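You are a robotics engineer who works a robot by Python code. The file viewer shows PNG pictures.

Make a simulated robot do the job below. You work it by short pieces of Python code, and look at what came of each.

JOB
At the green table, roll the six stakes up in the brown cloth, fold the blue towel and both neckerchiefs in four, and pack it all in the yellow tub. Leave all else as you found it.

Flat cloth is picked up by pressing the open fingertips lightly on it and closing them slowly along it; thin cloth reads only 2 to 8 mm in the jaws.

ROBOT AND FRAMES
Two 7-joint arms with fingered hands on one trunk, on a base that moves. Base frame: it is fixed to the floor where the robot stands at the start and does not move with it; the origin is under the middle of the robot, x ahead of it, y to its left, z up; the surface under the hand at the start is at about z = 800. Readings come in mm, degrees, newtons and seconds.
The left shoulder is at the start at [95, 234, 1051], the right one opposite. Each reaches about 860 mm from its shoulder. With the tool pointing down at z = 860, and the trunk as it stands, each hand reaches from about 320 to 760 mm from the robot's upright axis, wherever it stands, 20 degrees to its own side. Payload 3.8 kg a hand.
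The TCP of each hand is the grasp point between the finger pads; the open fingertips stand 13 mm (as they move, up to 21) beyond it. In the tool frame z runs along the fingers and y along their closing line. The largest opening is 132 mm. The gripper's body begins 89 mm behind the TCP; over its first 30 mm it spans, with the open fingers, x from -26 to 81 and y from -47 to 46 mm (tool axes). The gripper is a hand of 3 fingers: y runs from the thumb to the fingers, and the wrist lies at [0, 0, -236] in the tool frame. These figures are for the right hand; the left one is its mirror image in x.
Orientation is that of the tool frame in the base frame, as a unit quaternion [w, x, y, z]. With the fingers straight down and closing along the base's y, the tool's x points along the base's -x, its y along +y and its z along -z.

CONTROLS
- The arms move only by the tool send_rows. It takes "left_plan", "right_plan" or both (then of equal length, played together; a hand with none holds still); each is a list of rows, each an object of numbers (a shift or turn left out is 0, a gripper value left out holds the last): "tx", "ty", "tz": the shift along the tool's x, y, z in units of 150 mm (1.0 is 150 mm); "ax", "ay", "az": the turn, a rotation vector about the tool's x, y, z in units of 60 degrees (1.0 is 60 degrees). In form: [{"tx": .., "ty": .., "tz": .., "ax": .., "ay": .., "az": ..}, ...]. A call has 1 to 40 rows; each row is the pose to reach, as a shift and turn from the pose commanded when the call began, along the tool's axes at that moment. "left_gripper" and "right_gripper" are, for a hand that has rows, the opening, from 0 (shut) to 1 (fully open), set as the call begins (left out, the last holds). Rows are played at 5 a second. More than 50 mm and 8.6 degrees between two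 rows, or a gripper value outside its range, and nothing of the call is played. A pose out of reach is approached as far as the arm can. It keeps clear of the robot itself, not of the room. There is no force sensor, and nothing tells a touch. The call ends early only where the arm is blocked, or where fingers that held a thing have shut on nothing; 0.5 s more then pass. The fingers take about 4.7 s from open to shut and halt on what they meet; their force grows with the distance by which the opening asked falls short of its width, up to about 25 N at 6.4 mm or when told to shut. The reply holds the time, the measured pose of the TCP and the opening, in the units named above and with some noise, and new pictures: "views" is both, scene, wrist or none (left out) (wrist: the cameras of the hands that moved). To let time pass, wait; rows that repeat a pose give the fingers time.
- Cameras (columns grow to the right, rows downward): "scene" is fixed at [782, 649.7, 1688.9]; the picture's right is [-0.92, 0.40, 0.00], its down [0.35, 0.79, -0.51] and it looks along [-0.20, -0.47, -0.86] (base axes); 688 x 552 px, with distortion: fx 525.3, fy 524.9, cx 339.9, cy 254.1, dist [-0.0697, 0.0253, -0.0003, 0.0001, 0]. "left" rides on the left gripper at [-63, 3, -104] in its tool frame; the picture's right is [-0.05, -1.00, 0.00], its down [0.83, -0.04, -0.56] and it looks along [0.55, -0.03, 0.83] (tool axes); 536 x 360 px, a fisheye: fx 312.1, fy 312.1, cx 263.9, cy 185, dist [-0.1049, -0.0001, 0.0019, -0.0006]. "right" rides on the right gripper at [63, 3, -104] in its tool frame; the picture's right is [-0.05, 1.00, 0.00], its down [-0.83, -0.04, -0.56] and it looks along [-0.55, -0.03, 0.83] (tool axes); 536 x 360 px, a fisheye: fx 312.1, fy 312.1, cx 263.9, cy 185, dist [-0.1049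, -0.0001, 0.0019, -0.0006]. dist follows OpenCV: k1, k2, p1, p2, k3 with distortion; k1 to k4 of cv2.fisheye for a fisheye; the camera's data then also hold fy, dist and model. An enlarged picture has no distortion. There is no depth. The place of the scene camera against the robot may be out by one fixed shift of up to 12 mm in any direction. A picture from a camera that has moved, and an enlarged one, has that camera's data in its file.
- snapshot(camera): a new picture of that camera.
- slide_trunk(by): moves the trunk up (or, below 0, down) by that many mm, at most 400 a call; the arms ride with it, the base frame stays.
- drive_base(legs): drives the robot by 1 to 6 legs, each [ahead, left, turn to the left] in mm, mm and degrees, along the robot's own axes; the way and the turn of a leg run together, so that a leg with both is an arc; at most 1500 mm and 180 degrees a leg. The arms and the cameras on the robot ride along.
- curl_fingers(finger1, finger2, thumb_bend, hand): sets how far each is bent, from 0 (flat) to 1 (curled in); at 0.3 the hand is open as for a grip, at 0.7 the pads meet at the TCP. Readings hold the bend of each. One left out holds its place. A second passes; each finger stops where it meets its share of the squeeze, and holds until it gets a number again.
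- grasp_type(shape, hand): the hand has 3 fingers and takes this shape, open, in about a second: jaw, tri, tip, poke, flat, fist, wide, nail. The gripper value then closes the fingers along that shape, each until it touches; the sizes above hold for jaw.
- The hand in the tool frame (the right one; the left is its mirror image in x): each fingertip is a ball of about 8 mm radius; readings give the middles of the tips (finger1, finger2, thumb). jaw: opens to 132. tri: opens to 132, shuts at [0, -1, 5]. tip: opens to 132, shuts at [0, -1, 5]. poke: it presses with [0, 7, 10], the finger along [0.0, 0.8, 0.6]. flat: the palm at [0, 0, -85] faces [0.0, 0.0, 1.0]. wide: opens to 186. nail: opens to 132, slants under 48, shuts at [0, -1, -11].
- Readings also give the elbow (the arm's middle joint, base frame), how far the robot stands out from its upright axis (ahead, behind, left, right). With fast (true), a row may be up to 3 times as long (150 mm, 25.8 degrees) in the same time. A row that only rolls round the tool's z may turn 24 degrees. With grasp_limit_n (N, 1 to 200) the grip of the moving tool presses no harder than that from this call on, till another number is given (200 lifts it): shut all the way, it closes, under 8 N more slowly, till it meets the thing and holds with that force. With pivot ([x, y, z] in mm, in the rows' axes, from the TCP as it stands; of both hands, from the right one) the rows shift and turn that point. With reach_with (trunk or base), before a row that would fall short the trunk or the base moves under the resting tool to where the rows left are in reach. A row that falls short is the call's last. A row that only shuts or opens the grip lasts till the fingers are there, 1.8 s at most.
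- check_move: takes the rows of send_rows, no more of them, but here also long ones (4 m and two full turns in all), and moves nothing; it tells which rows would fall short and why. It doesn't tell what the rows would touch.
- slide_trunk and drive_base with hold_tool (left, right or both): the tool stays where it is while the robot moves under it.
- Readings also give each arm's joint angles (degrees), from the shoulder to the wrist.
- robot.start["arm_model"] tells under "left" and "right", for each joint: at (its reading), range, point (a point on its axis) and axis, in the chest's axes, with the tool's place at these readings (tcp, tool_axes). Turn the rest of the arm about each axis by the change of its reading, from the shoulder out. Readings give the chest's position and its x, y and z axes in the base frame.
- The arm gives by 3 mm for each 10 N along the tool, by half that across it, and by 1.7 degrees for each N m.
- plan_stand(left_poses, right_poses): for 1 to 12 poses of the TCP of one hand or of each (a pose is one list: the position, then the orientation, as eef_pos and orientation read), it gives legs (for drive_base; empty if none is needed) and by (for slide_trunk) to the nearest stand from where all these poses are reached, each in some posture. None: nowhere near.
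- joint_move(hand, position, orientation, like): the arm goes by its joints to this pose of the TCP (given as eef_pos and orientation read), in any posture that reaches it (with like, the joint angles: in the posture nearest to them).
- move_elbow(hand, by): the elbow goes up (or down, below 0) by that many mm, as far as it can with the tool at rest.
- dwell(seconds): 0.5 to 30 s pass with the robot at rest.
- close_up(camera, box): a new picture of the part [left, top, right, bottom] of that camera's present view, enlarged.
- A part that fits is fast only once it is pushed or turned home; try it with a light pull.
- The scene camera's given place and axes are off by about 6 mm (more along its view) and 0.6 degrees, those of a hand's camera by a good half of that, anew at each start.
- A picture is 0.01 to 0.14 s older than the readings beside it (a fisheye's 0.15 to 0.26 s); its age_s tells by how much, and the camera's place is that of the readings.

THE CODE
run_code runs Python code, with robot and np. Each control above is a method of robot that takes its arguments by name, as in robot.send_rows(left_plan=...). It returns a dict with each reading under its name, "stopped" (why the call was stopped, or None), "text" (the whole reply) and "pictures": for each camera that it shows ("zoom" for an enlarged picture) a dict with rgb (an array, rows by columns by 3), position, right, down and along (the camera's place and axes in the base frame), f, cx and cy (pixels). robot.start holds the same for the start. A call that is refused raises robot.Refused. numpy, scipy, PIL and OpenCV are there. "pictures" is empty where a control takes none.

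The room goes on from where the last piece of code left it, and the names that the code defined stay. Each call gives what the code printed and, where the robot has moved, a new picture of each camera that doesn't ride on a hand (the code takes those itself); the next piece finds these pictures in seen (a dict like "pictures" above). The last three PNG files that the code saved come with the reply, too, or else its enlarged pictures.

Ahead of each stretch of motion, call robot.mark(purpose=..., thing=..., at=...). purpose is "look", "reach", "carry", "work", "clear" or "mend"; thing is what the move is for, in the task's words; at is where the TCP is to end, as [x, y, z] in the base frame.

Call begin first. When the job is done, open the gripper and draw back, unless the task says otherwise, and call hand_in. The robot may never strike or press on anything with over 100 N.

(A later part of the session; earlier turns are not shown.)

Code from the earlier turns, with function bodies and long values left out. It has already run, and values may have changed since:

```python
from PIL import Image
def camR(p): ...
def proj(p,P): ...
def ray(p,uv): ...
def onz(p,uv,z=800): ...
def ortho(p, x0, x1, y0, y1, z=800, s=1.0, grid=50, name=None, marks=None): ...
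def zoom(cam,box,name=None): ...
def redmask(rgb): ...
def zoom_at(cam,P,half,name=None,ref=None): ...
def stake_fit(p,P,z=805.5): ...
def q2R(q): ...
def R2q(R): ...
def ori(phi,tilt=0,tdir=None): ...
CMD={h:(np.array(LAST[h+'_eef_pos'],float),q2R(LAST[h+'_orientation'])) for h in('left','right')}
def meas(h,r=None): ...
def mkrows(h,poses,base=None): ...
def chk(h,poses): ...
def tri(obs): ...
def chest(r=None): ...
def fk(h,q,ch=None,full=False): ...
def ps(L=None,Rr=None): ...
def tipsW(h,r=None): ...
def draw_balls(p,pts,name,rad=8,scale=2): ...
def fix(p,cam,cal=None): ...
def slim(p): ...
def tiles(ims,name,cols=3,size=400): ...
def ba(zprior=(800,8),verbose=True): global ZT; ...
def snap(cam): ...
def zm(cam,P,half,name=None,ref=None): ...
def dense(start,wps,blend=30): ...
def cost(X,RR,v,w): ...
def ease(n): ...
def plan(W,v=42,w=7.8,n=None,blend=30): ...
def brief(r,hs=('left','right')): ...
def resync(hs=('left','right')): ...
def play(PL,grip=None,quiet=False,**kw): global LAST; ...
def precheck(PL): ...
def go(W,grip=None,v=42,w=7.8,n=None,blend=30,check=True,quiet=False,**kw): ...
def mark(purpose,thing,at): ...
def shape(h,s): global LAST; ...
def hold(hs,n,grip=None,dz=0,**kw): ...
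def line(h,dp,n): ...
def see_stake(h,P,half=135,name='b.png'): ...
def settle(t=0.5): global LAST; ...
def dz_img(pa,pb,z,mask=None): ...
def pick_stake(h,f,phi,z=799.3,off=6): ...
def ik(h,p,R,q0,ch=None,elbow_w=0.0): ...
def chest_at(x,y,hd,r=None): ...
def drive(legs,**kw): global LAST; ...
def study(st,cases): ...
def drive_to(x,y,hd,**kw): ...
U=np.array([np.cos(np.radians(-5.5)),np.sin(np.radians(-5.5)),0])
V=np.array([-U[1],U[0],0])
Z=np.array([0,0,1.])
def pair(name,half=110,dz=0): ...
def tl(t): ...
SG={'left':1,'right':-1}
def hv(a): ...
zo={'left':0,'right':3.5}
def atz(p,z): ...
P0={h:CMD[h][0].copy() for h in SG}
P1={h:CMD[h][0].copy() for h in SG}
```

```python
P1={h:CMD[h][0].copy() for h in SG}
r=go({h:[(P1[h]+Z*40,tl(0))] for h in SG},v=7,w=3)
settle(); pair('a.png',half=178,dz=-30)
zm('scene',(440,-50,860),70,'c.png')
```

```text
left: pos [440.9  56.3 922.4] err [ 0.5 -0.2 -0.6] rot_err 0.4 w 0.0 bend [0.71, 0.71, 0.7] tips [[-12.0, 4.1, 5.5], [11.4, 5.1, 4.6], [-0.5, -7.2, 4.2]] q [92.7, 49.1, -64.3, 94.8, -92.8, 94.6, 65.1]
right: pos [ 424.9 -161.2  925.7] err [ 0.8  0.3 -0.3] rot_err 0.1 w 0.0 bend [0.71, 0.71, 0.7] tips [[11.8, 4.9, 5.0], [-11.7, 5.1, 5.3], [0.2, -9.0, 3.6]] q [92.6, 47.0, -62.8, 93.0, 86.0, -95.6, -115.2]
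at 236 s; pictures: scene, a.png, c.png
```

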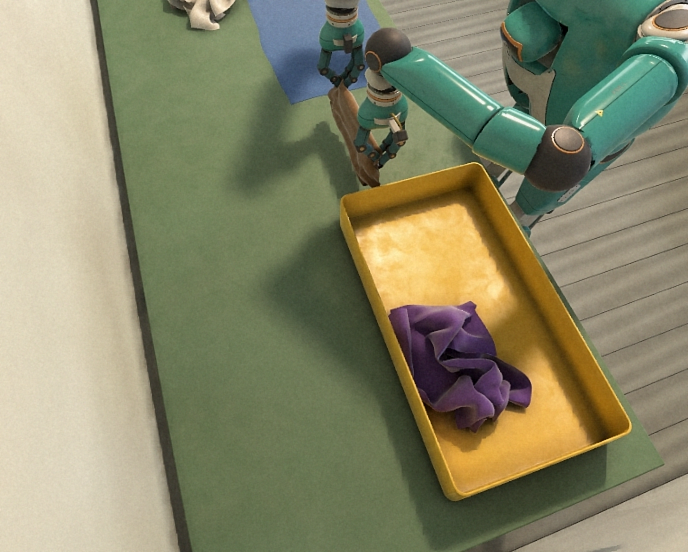

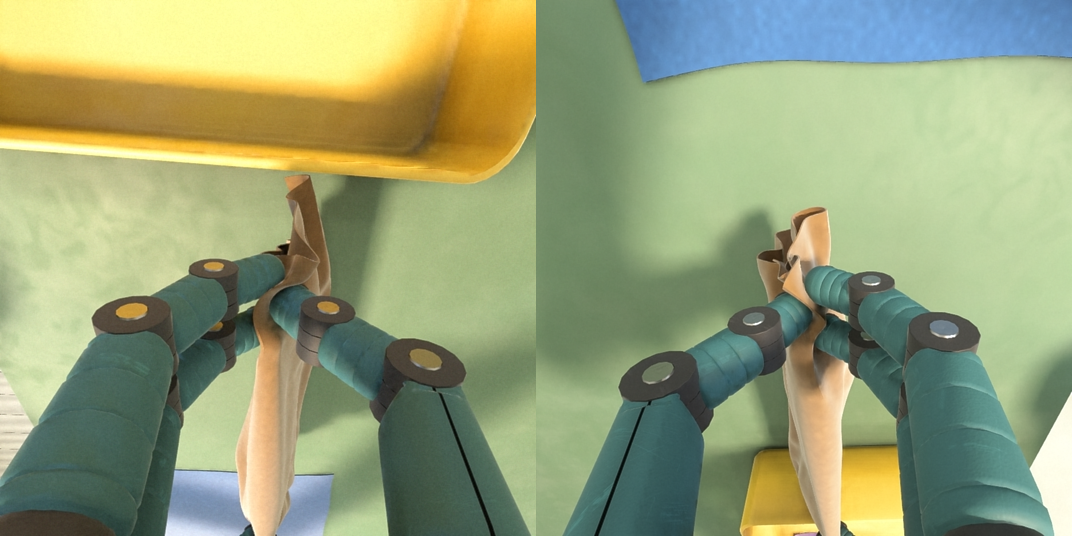

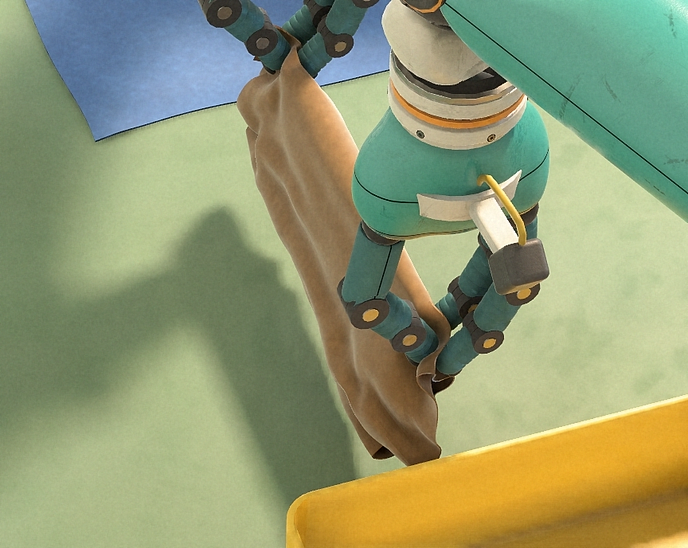

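```python
P1={h:atz(CMD[h][0],zo[h]) for h in SG}
r=go({h:[(P1[h]-U*100+Z*895,tl(0)),(P1[h]-U*92+Z*880,tl(0)),(P1[h]-U*55+Z*858,tl(-10)),(P1[h]-U*15+Z*826,tl(-20))] for h in SG},v=16,w=4,blend=15)
P2={h:CMD[h][0].copy() for h in SG}
r=play({h:[(P2[h]+U*d+Z*z,tl(-20)) for d,z in[(2,0),(5,0),(8,1),(11,3),(14,8),(16,16)]] for h in SG},{'left':30,'right':30},quiet=True)
r=go({h:[(atz(P2[h]+U*16,875),tl(-14)),(atz(P2[h]-U*45+V*SG[h]*5,915),tl(0))] for h in SG},v=28,w=7)
settle(); pair('a.png',half=178,dz=-85)
zm('scene',(380,-45,815),65,'c.png')
ortho(zm('right',(380,-70,812),175),270,480,-230,160,z=810,s=3,grid=10,name='b.png')
```

```text
left: pos [425.5  58.3 826.4] err [-0.   0.4  0.4] rot_err 0.2 w 0.0 bend [0.71, 0.71, 0.7] tips [[-12.0, 4.1, 5.5], [11.4, 5.1, 4.6], [-0.5, -7.2, 4.2]] q [86.4, 38.4, -68.2, 71.9, -85.9, 97.0, 51.2]
right: pos [ 409.6 -159.9  829.3] err [ 0.5  0.2 -0.2] rot_err 0.3 w 0.0 bend [0.71, 0.71, 0.7] tips [[11.8, 4.9, 5.0], [-11.7, 5.1, 5.3], [0.3, -8.3, 3.5]] q [87.0, 36.1, -67.3, 69.4, 93.0, -98.1, -129.0]
left: pos [382.   67.3 915. ] err [0.8 0.1 0. ] rot_err 0.3 w 30.2 bend [0.61, 0.61, 0.61] tips [[-11.7, 23.5, 5.2], [11.8, 24.2, 6.1], [-0.3, -24.4, 4.1]] q [90.4, 54.6, -64.9, 110.4, -92.4, 92.6, 75.1]
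right: pos [ 364.8 -160.5  914. ] err [ 0.9  0.2 -1. ] rot_err 0.2 w 31.3 bend [0.61, 0.61, 0.6] tips [[11.4, 22.8, 4.1], [-12.4, 23.6, 4.6], [-0.2, -25.0, 4.0]] q [89.8, 51.9, -63.5, 108.3, 86.5, -94.2, -105.1]
at 243 s; pictures: scene, a.png, c.png, b.png
```

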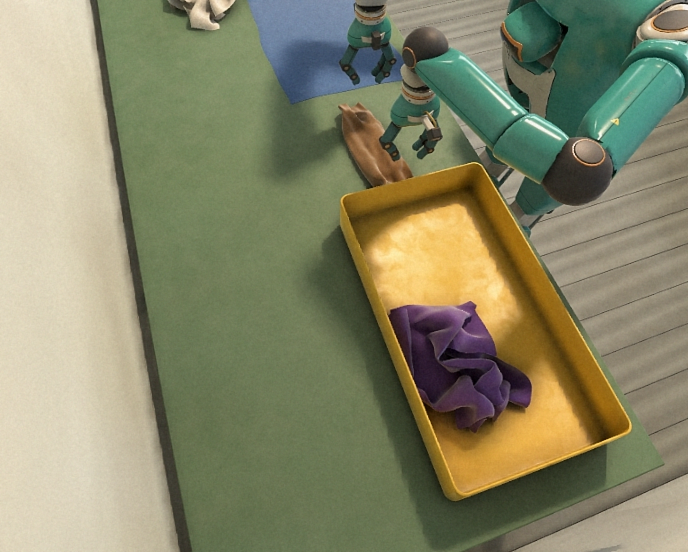

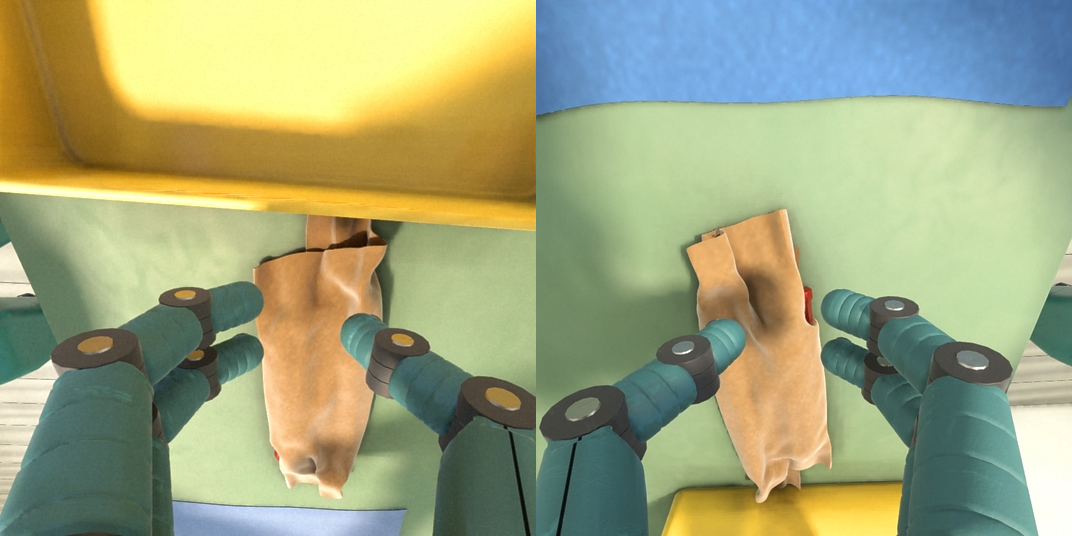

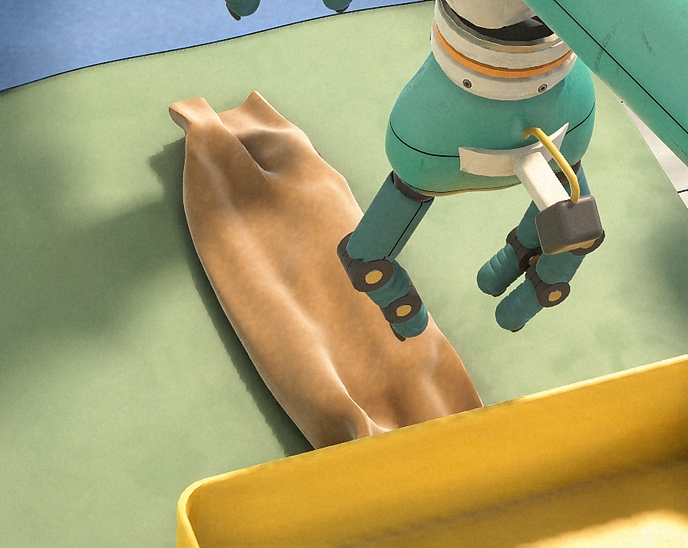

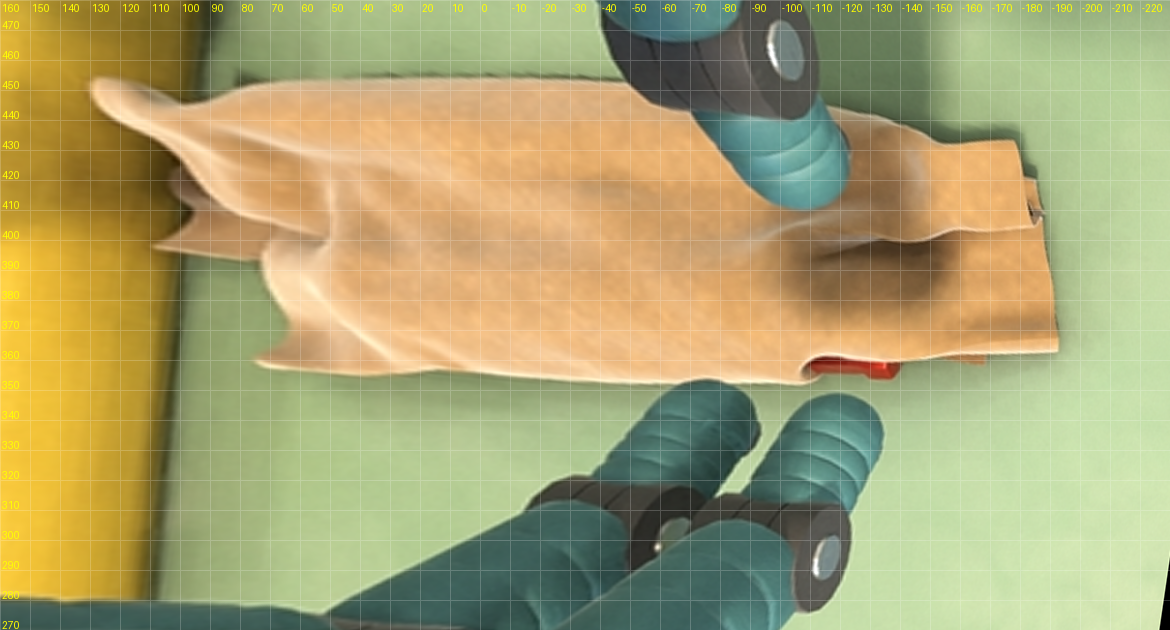

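```python
a=zm('right',(358,-125,808),60); b=zm('right',(400,-175,808),70); c=zm('left',(400,75,808),90); d=zm('left',(358,-115,808),45)
W=Image.new('RGB',(1072,1072))
for i,p in enumerate([a,b,c,d]): W.paste(Image.fromarray(p['rgb']),((i%2)*536,(i//2)*536))
W.save('a.png')
zm('scene',(390,-130,815),30,'c.png')
```

```text
at 243 s; pictures: a.png, c.png
```

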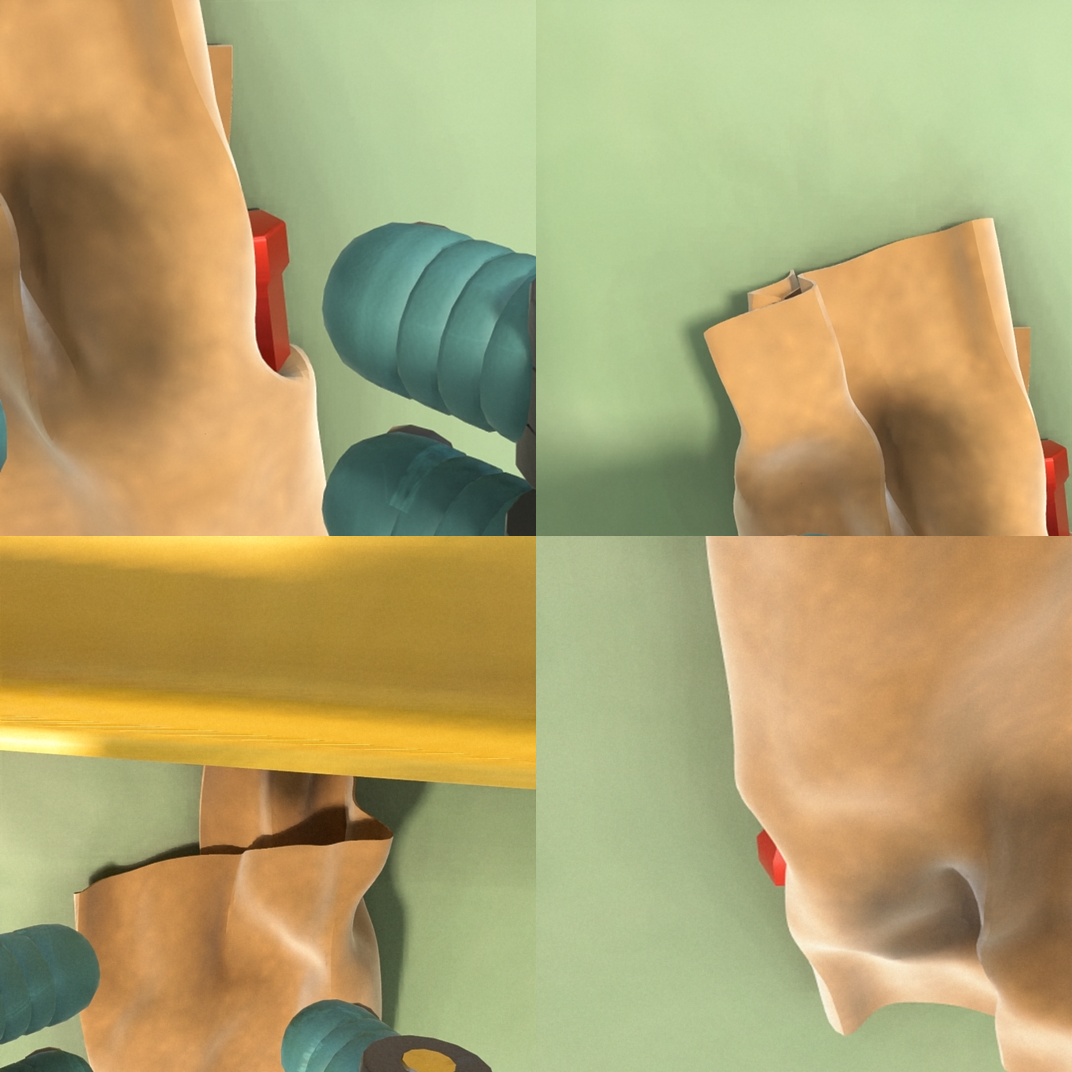

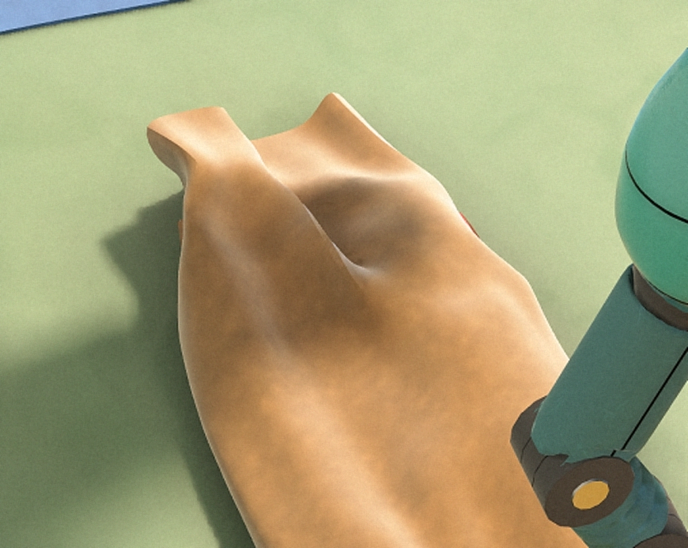

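```python
mark('mend','stake',[357,-124,814])
r=go({'right':[((353,-212,870),ori(176)),((352,-212,813.5),ori(176))]},grip={'right':24},v=28)
r=go({'right':[((357,-126,813.5),ori(176))]},v=10)
settle()
a=zm('right',tipsW('right').mean(0),120,'a.png')
zm('scene',(380,-100,815),50,'c.png')
```

```text
right: pos [ 353.3 -212.   815.8] err [1.3 0.  2.3] rot_err 0.4 w 25.0 bend [0.63, 0.63, 0.62] tips [[11.9, 20.6, 4.9], [-12.0, 20.2, 5.4], [-0.8, -21.6, 3.8]] q [77.7, 56.6, -67.5, 109.6, 76.3, -84.9, -112.5]
right: pos [ 357.9 -128.   815.8] err [ 0.9 -2.   2.3] rot_err 0.4 w 25.6 bend [0.63, 0.63, 0.62] tips [[11.9, 20.6, 4.9], [-12.0, 20.2, 5.4], [-0.5, -22.1, 4.6]] q [81.9, 43.4, -69.0, 104.4, 74.6, -88.4, -104.4]
at 248 s; pictures: scene, a.png, c.png
```

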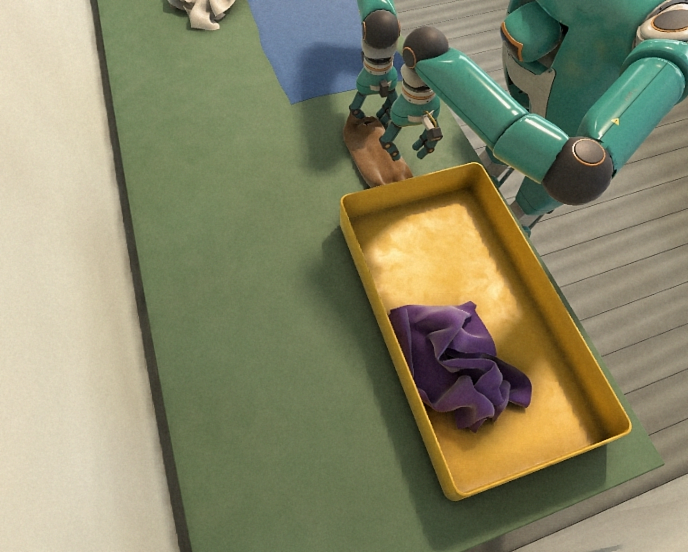

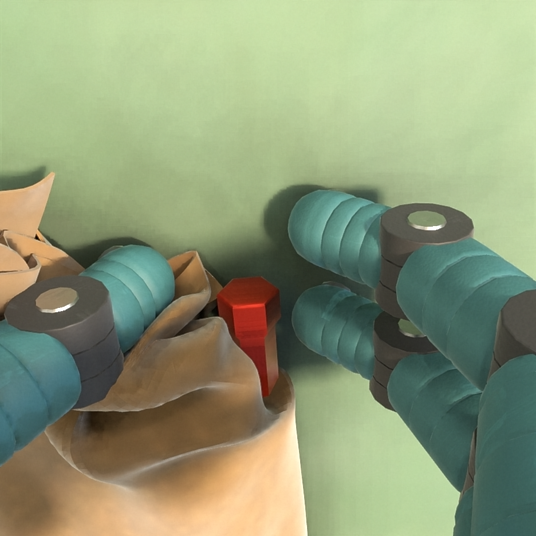

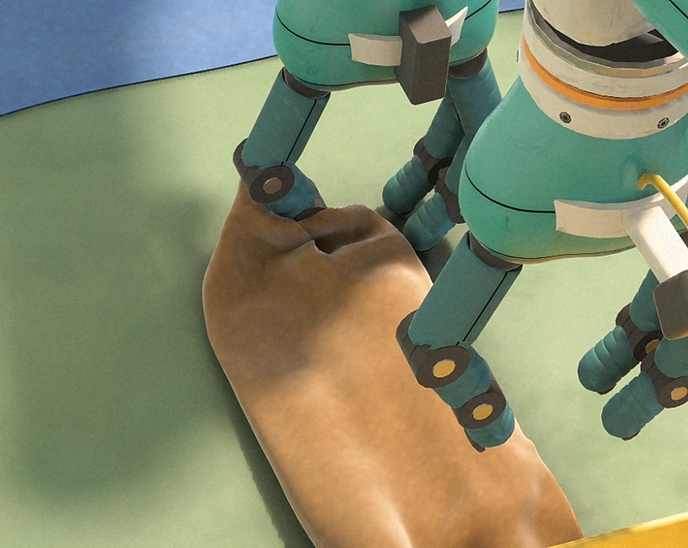

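```python
print(tipsW('right'))
for z in (809,812,815): print(z,onz(a,[(248,300),(262,385),(190,255),(215,320)],z))
b=zm('left',(375,-110,812),50,'b.png')
ortho(a,310,440,-190,-50,z=811,s=6,grid=10,name='a.png',marks=list(tipsW('right')))
```

```text
[[ 336.6 -138.2  811.2]
 [ 338.7 -113.9  809.3]
 [ 379.6 -129.   811.2]]
809 [[ 356.8 -120.7  809. ]
 [ 356.7  -95.2  809. ]
 [ 367.7 -133.6  809. ]
 [ 365.1 -116.1  809. ]]
812 [[ 356.5 -122.7  812. ]
 [ 356.4  -97.8  812. ]
 [ 367.  -135.2  812. ]
 [ 364.5 -118.2  812. ]]
815 [[ 356.2 -124.6  815. ]
 [ 356.  -100.5  815. ]
 [ 366.4 -136.8  815. ]
 [ 364.  -120.3  815. ]]
at 248 s; pictures: b.png, a.png
```

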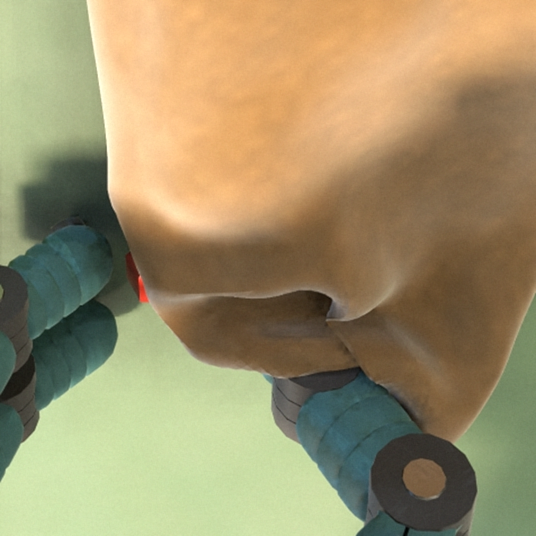

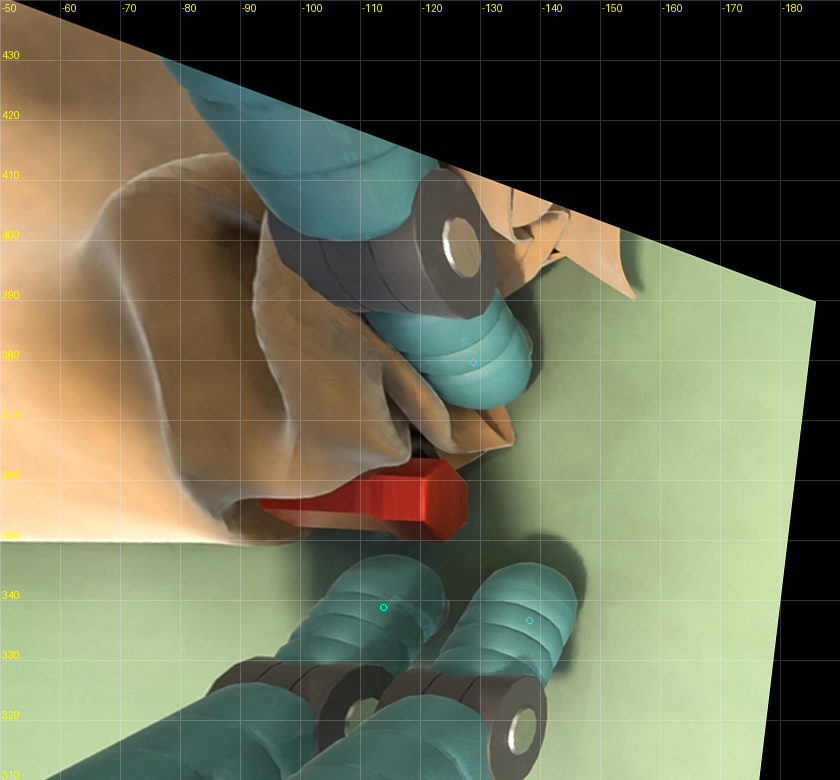

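```python
r=go({'left':[((385,72,850),tl(0)),((385,72,813),tl(0))],'right':[((356.5,-150,815),ori(177)),((355.3,-152,814.5),ori(178))]},grip={'right':17},v=22)
r=go({'right':[((355.8,-114,814.5),ori(178))]},v=7)
settle()
a=zm('right',tipsW('right').mean(0),120)
ortho(a,310,440,-170,-40,z=811,s=6,grid=10,name='a.png',marks=list(tipsW('right')))
zm('scene',(380,-60,815),55,'c.png')
```

```text
left: pos [385.   71.7 849.4] err [  3.8   4.5 -65.6] rot_err 0.2 w 30.2 bend [0.61, 0.61, 0.61] tips [[-11.7, 23.5, 5.2], [11.8, 24.2, 6.1], [-0.4, -25.8, 4.8]] q [84.3, 52.8, -68.5, 108.5, -99.6, 87.3, 73.3]
right: pos [ 357.3 -142.6  816.3] err [  0.3 -16.6   2.8] rot_err 0.6 w 18.2 bend [0.65, 0.64, 0.64] tips [[11.6, 15.8, 5.5], [-11.8, 16.3, 5.7], [0.1, -19.0, 3.5]] q [81.1, 46.0, -68.5, 106.0, 74.8, -87.6, -106.2]
STOPPED: stopped in row 5 (right hand): the held thing left the tool; the commanded pose is now the measured one
clock: 249.8
left_eef_pos: [385.0, 71.7, 849.4]
left_orientation: [0.001, -0.672, 0.74, -0.001]
left_width: 30.2
left_shape: jaw
left_bend: [0.61, 0.61, 0.61]
left_fingertips: [[-11.7, 23.5, 5.2], [11.8, 24.2, 6.1], [-0.4, -25.8, 4.8]]
left_joint angles: [84.3, 52.8, -68.5, 108.5, -99.6, 87.3, 73.3]
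left_elbow: [298.2, 358.2, 1104.0]
right_eef_pos: [357.3, -142.6, 816.3]
right_orientation: [0.002, -0.686, 0.728, -0.001]
right_width: 18.2
right_shape: jaw
right_bend: [0.65, 0.64, 0.64]
right_fingertips: [[11.6, 15.8, 5.5], [-11.8, 16.3, 5.7], [0.1, -19.0, 3.5]]
right_joint angles: [81.1, 46.0, 
Traceback (most recent call last):
  File "code68", line 2, in <module>
    r=go({'left':[((385,72,850),tl(0)),((385,72,813),tl(0))],'right':[((356.5,-150,815),ori(177)),((355.3,-152,814.5),ori(178))]},grip={'right':17},v=22)
  File "code12", line 62, in go
    return play(PL,grip,quiet,**kw)
  File "code12", line 47, in play
    brief(r,PL.keys()); print(r['text'][:600]); resync(PL.keys()); raise RuntimeError('stopped: '+str(r['stopped']))
                                                                   ^^^^^^^^^^^^^^^^^^^^^^^^^^^^^^^^^^^^^^^^^^^^^^^^^
RuntimeError: stopped: stopped in row 5 (right hand): the held thing left the tool; the commanded pose is now the measured one
at 250 s; pictures: scene
```

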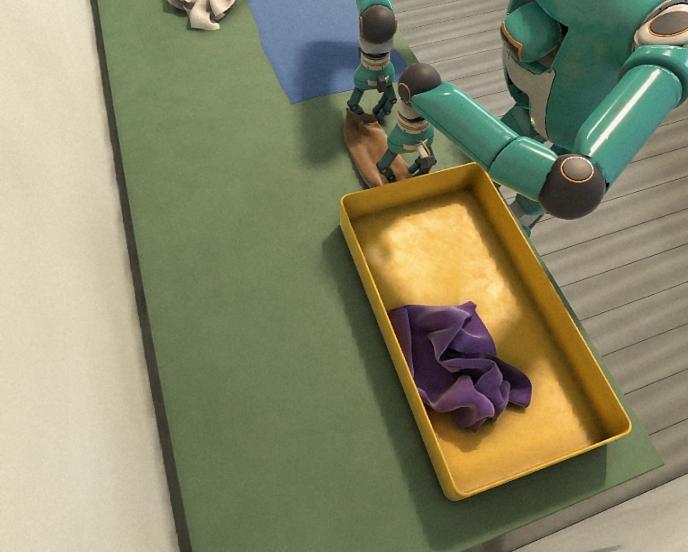

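```python
r=go({'left':[((385,72,813),tl(0))],'right':[((355.3,-150,814.5),ori(178))]},v=20)
r=go({'right':[((355.8,-114,814.5),ori(178))]},v=7)
settle()
a=zm('right',tipsW('right').mean(0),120)
ortho(a,310,440,-170,-40,z=811,s=6,grid=10,name='a.png',marks=list(tipsW('right')))
zm('scene',(380,-60,815),55,'c.png')
```

```text
left: pos [385.   72.  813.7] err [0.  0.  0.7] rot_err 0.2 w 30.4 bend [0.61, 0.61, 0.61] tips [[-11.7, 23.5, 5.2], [11.8, 24.2, 6.1], [0.4, -24.2, 4.2]] q [81.2, 51.3, -70.4, 106.6, -103.5, 84.4, 72.6]
right: pos [ 356.1 -149.1  816. ] err [0.8 0.9 1.5] rot_err 0.4 w 16.7 bend [0.65, 0.65, 0.65] tips [[11.6, 15.8, 5.5], [-11.9, 16.1, 5.0], [0.4, -16.2, 4.4]] q [80.8, 47.0, -68.6, 106.5, 74.7, -87.4, -107.9]
right: pos [ 355.6 -115.7  816. ] err [-0.2 -1.7  1.5] rot_err 0.4 w 17.3 bend [0.65, 0.65, 0.65] tips [[12.7, 17.3, 4.6], [-12.2, 17.5, 4.6], [0.0, -18.5, 3.6]] q [82.3, 41.7, -69.1, 104.1, 74.3, -88.6, -105.0]
at 255 s; pictures: scene, a.png, c.png
```

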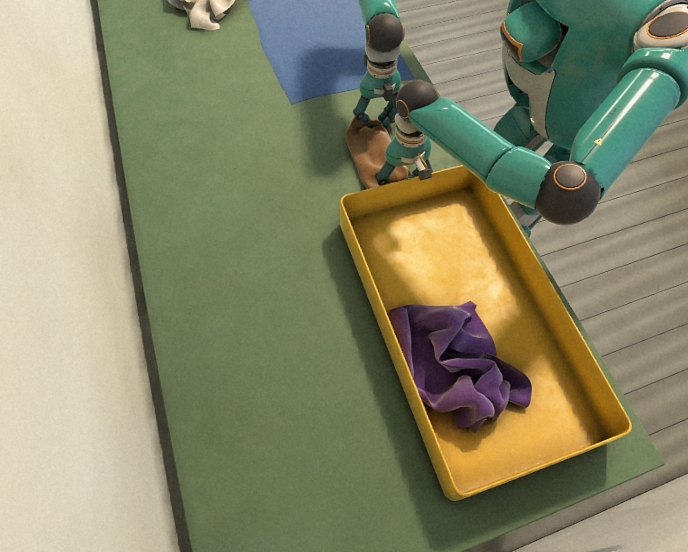

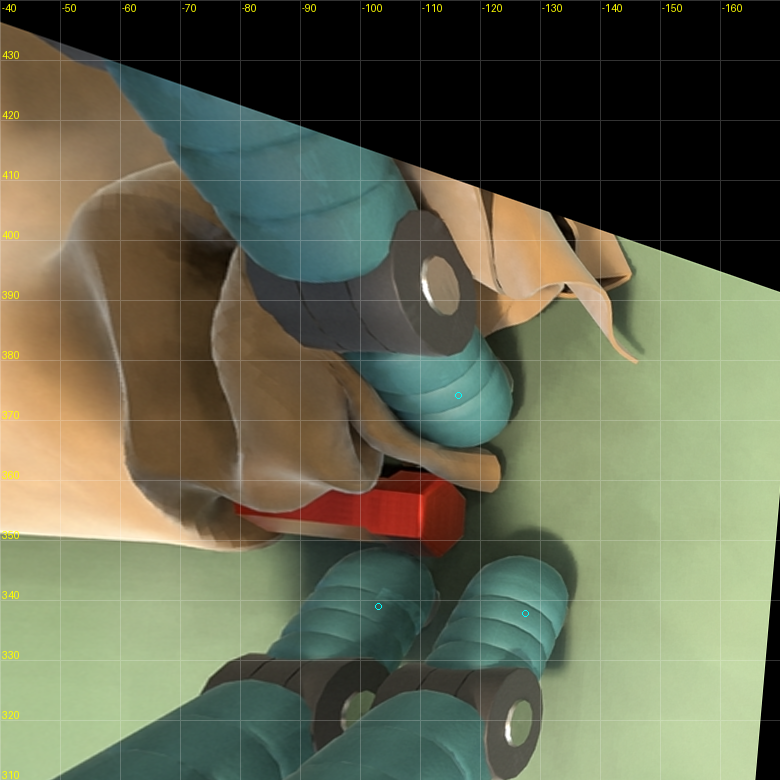

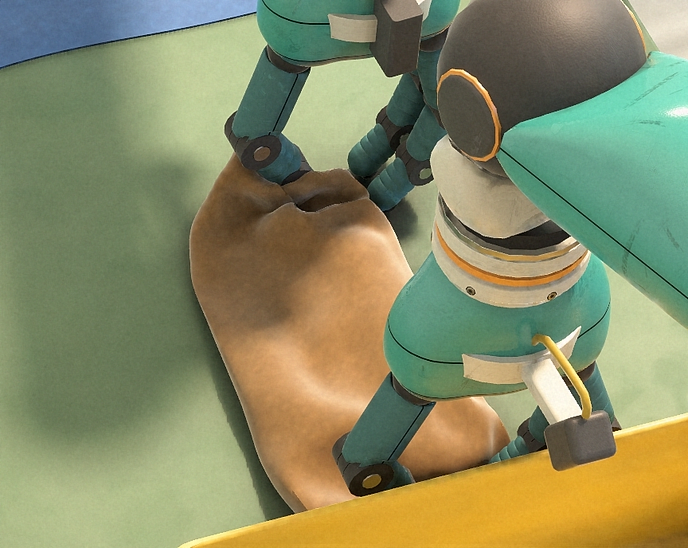

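```python
r=go({'left':[((385,72,850),tl(0)),((372,62,895),tl(0))],'right':[((355,-135,818),ori(178)),((355,-140,860),ori(178)),((372,-115,900),ori(176))]},grip={'right':30},v=24)
settle(); pair('a.png',half=178,dz=-75)
zm('scene',(390,-20,815),60,'c.png')
ortho(zm('right',(390,-40,812),175),290,490,-200,160,z=815,s=3,grid=10,name='b.png')
```

```text
left: pos [371.9  62.1 894.9] err [-0.1  0.1 -0.1] rot_err 0.2 w 29.9 bend [0.61, 0.61, 0.61] tips [[-11.7, 23.5, 5.2], [11.3, 22.8, 6.2], [0.4, -25.7, 3.9]] q [88.0, 53.2, -65.3, 111.8, -95.1, 91.9, 76.9]
right: pos [ 372.5 -115.1  899.3] err [ 0.5 -0.1 -0.7] rot_err 0.2 w 30.4 bend [0.61, 0.61, 0.61] tips [[12.7, 23.7, 5.1], [-12.2, 22.7, 4.9], [-0.2, -23.7, 3.8]] q [89.8, 43.2, -63.6, 103.2, 83.0, -95.5, -104.3]
at 259 s; pictures: scene, a.png, c.png, b.png
```

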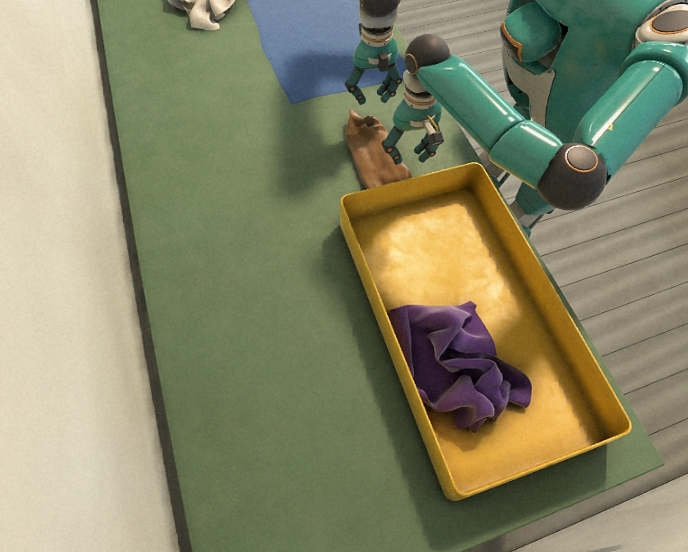

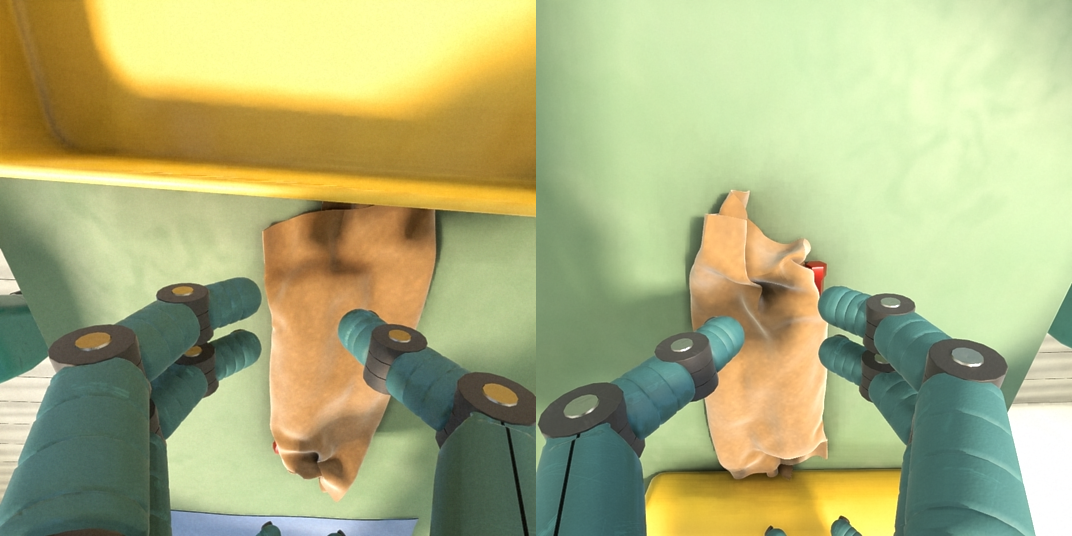

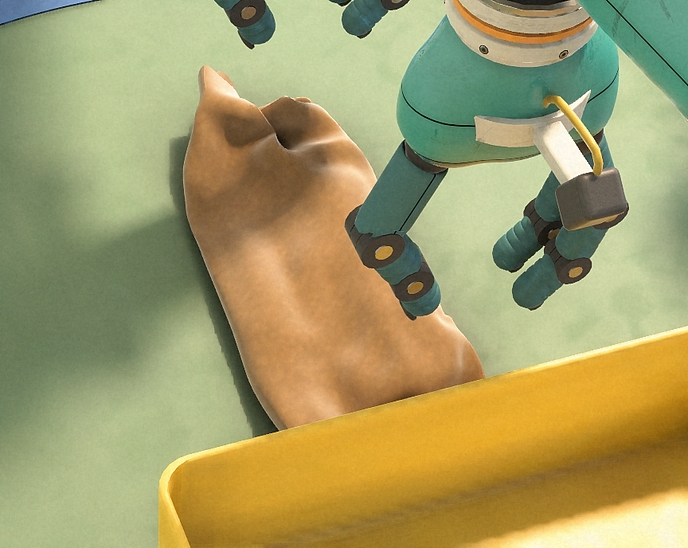

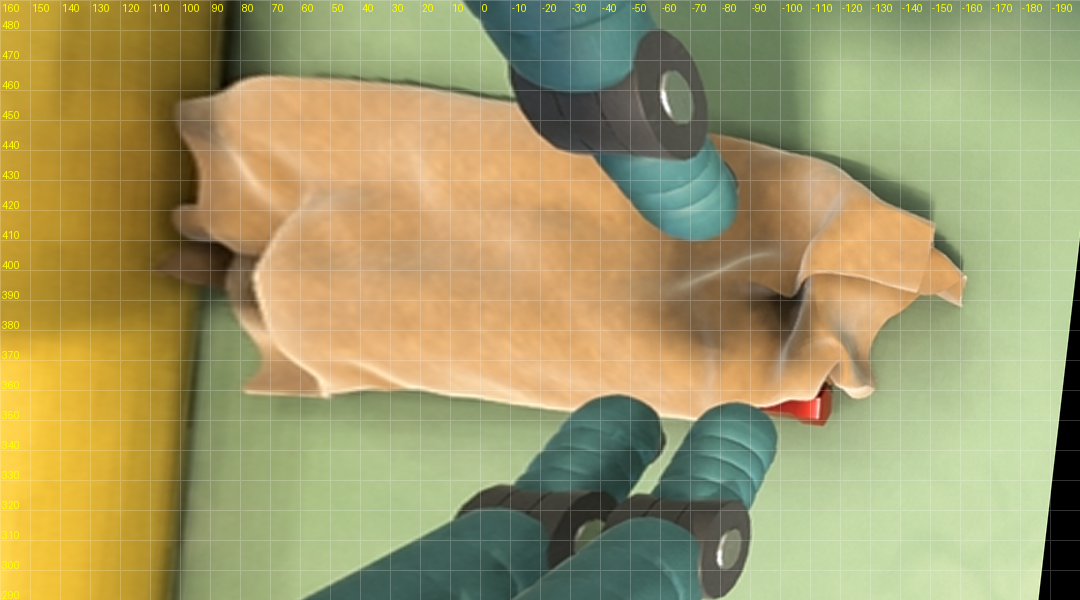

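```python
ortho(zm('left',(385,65,808),110),320,460,0,130,z=806,s=6,grid=10,name='a.png',marks=list(tipsW('left')))
ortho(zm('right',(385,-120,808),110),320,460,-180,-50,z=809,s=6,grid=10,name='b.png',marks=list(tipsW('right')))
```

```text
at 259 s; pictures: a.png, b.png
```

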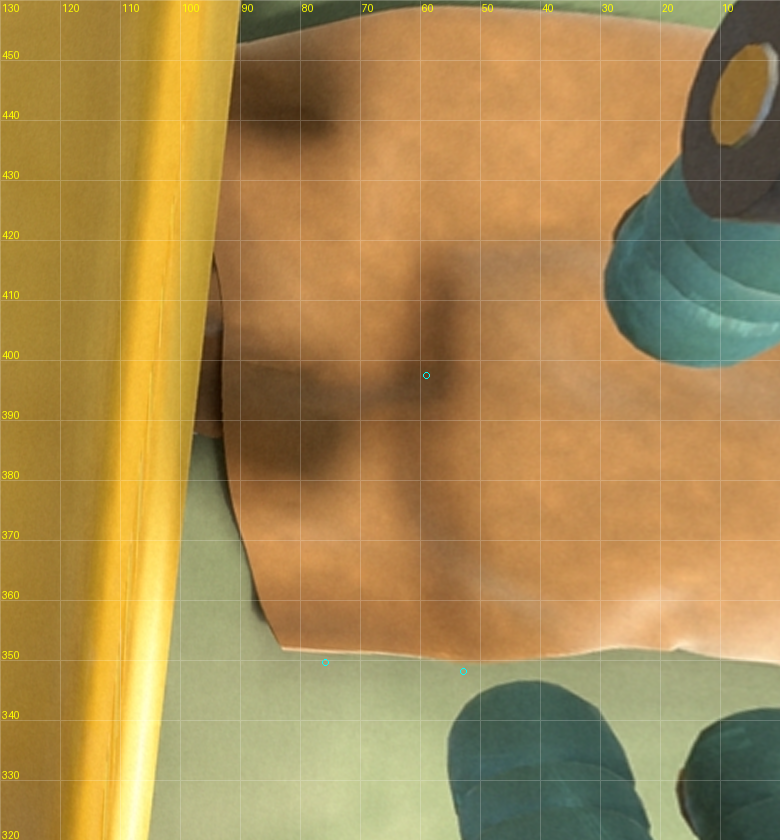

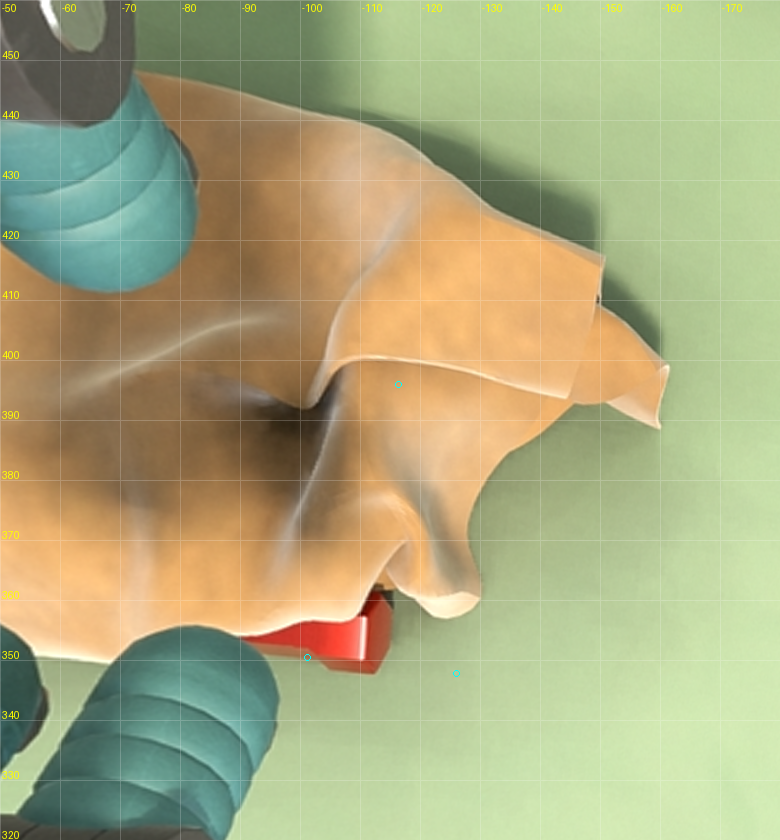

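```python
r=go({'left':[((363,75,850),tl(0)),((363,75,812),tl(0))],'right':[((366.5,-132,853),ori(198)),((366.5,-132,814),ori(198))]},v=22)
r=play({'left':line('left',U*6,6)+line('left',U*6,1)*2,'right':line('right',hv(18)*2,6)+line('right',hv(18)*2,1)*2},{'left':0,'right':0},grasp_limit_n=12)
settle(); pair('a.png',half=110)
```

```text
left: pos [363.1  74.8 813.8] err [ 0.1 -0.2  1.8] rot_err 0.4 w 30.1 bend [0.61, 0.61, 0.61] tips [[-11.7, 23.5, 5.2], [11.3, 22.8, 6.2], [0.2, -24.2, 4.2]] q [79.6, 52.4, -69.9, 111.7, -104.8, 85.1, 76.0]
right: pos [ 367.8 -131.4  816.9] err [1.3 0.6 2.9] rot_err 0.6 w 30.6 bend [0.61, 0.61, 0.61] tips [[12.7, 23.7, 5.1], [-12.2, 22.7, 4.9], [0.3, -23.3, 2.9]] q [82.4, 43.7, -69.1, 102.7, 74.9, -87.4, -128.1]
left: pos [370.1  73.8 814.6] err [ 1.1 -0.6  2.6] rot_err 0.5 w 0.0 bend [0.74, 0.71, 0.7] tips [[-12.2, -1.1, 3.2], [12.2, 4.9, 7.1], [0.3, -7.1, 4.7]] q [80.0, 52.1, -69.7, 110.4, -104.6, 85.2, 75.1]
right: pos [ 369.6 -131.1  816.2] err [1.2 0.3 2.2] rot_err 0.4 w 1.8 bend [0.73, 0.73, 0.67] tips [[11.7, 0.0, 3.9], [-12.4, 0.8, 4.6], [-0.7, -12.1, 1.9]] q [82.5, 43.5, -69.1, 102.3, 74.9, -87.4, -128.4]
at 264 s; pictures: scene, a.png
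```

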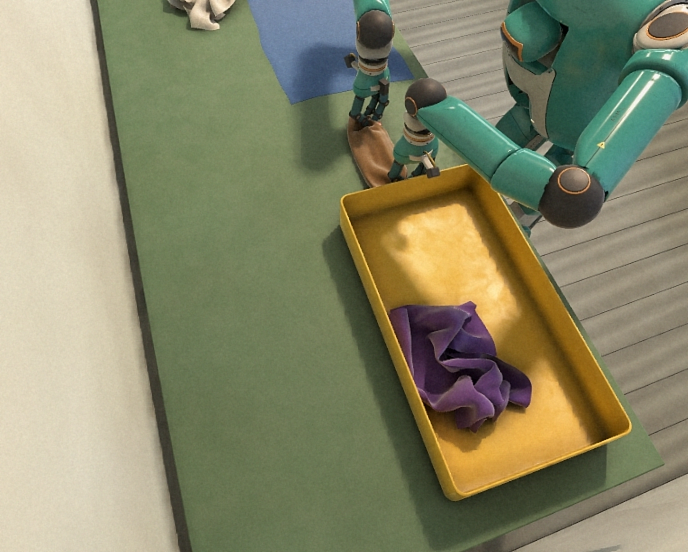

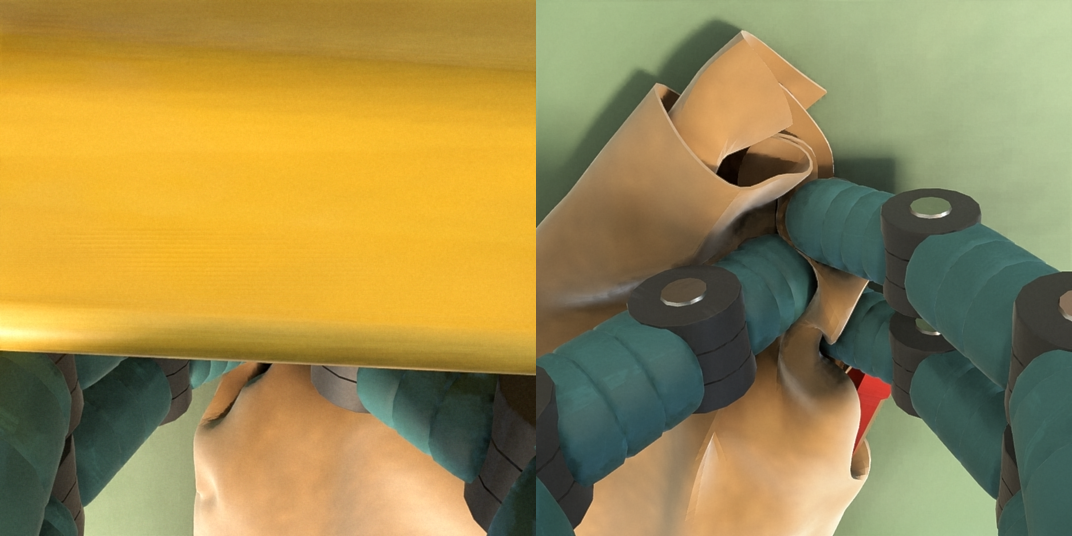

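```python
P0={h:CMD[h][0].copy() for h in SG}
r=go({'left':[(P0['left']+Z*30+U*6-V*10,tl(0)),(P0['left']+Z*75+U*45-V*20,tl(-5))],'right':[(P0['right']+Z*30+U*2-V*30,ori(190)),(P0['right']+Z*75+U*35-V*55,ori(180,-5,-5.5))]},v=8,w=3)
settle(); pair('a.png',half=178,dz=-40)
zm('scene',(420,-50,840),70,'c.png')
```

```text
left: pos [411.8  47.6 886.7] err [-0.  -2.6 -0.3] rot_err 0.5 w 0.0 bend [0.75, 0.71, 0.7] tips [[-12.2, -2.8, 2.5], [12.2, 4.9, 7.1], [-0.4, -6.4, 4.3]] q [89.9, 47.5, -66.3, 95.9, -91.2, 92.9, 66.8]
right: pos [ 398.2 -186.8  889.2] err [0.2 2.7 0.2] rot_err 0.2 w 0.4 bend [0.73, 0.72, 0.67] tips [[11.7, 0.0, 3.9], [-12.2, 2.1, 4.6], [-0.2, -11.2, 3.4]] q [87.5, 50.3, -63.3, 95.6, 87.6, -94.6, -122.6]
at 268 s; pictures: scene, a.png, c.png
```

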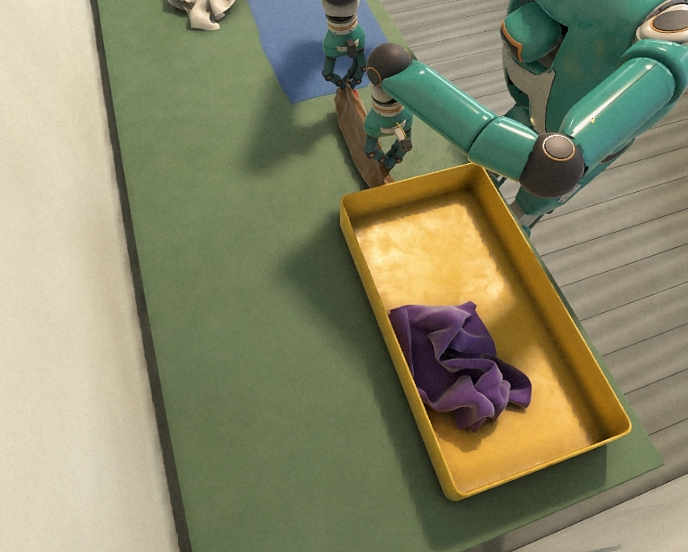

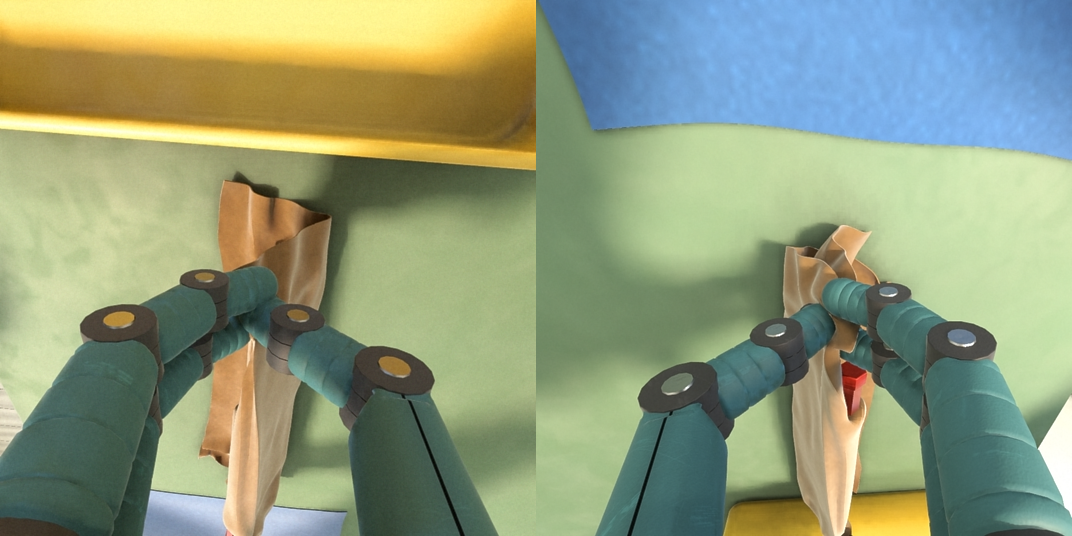

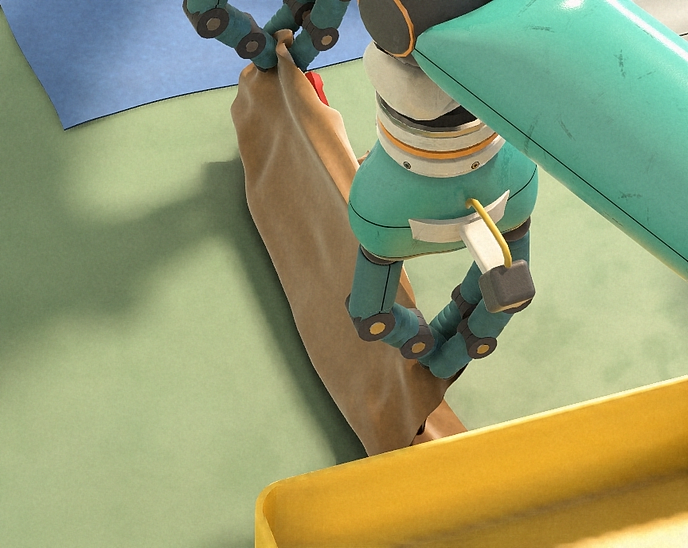

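```python
P1={h:CMD[h][0].copy() for h in SG}
r=go({h:[(P1[h]+U*45-Z*12-V*SG[h]*3,tl(-8)),(atz(P1[h]+U*100-V*SG[h]*4,830+zo[h]),tl(-15))] for h in SG},v=12,w=3)
settle(); pair('a.png',half=178,dz=-10)
zm('scene',(450,-60,820),80,'c.png')
ortho(snap('left'),300,580,-260,130,z=806,s=3,grid=10,name='b.png')
```

```text
left: pos [510.5  36.4 830. ] err [-0.5 -0.2  0. ] rot_err 0.5 w 0.0 bend [0.75, 0.71, 0.7] tips [[-12.2, -2.8, 2.5], [12.2, 4.9, 7.1], [-0.4, -6.4, 4.3]] q [94.2, 25.0, -69.9, 40.0, -89.3, 95.8, 33.9]
right: pos [ 497.1 -194.4  832.8] err [-0.8  0.7 -0.7] rot_err 0.3 w 0.2 bend [0.73, 0.72, 0.67] tips [[11.7, 0.0, 3.9], [-12.2, 2.1, 4.6], [-0.3, -11.2, 3.1]] q [93.1, 26.7, -66.6, 38.2, 87.5, -97.3, -150.1]
at 275 s; pictures: scene, a.png, c.png, b.png
```

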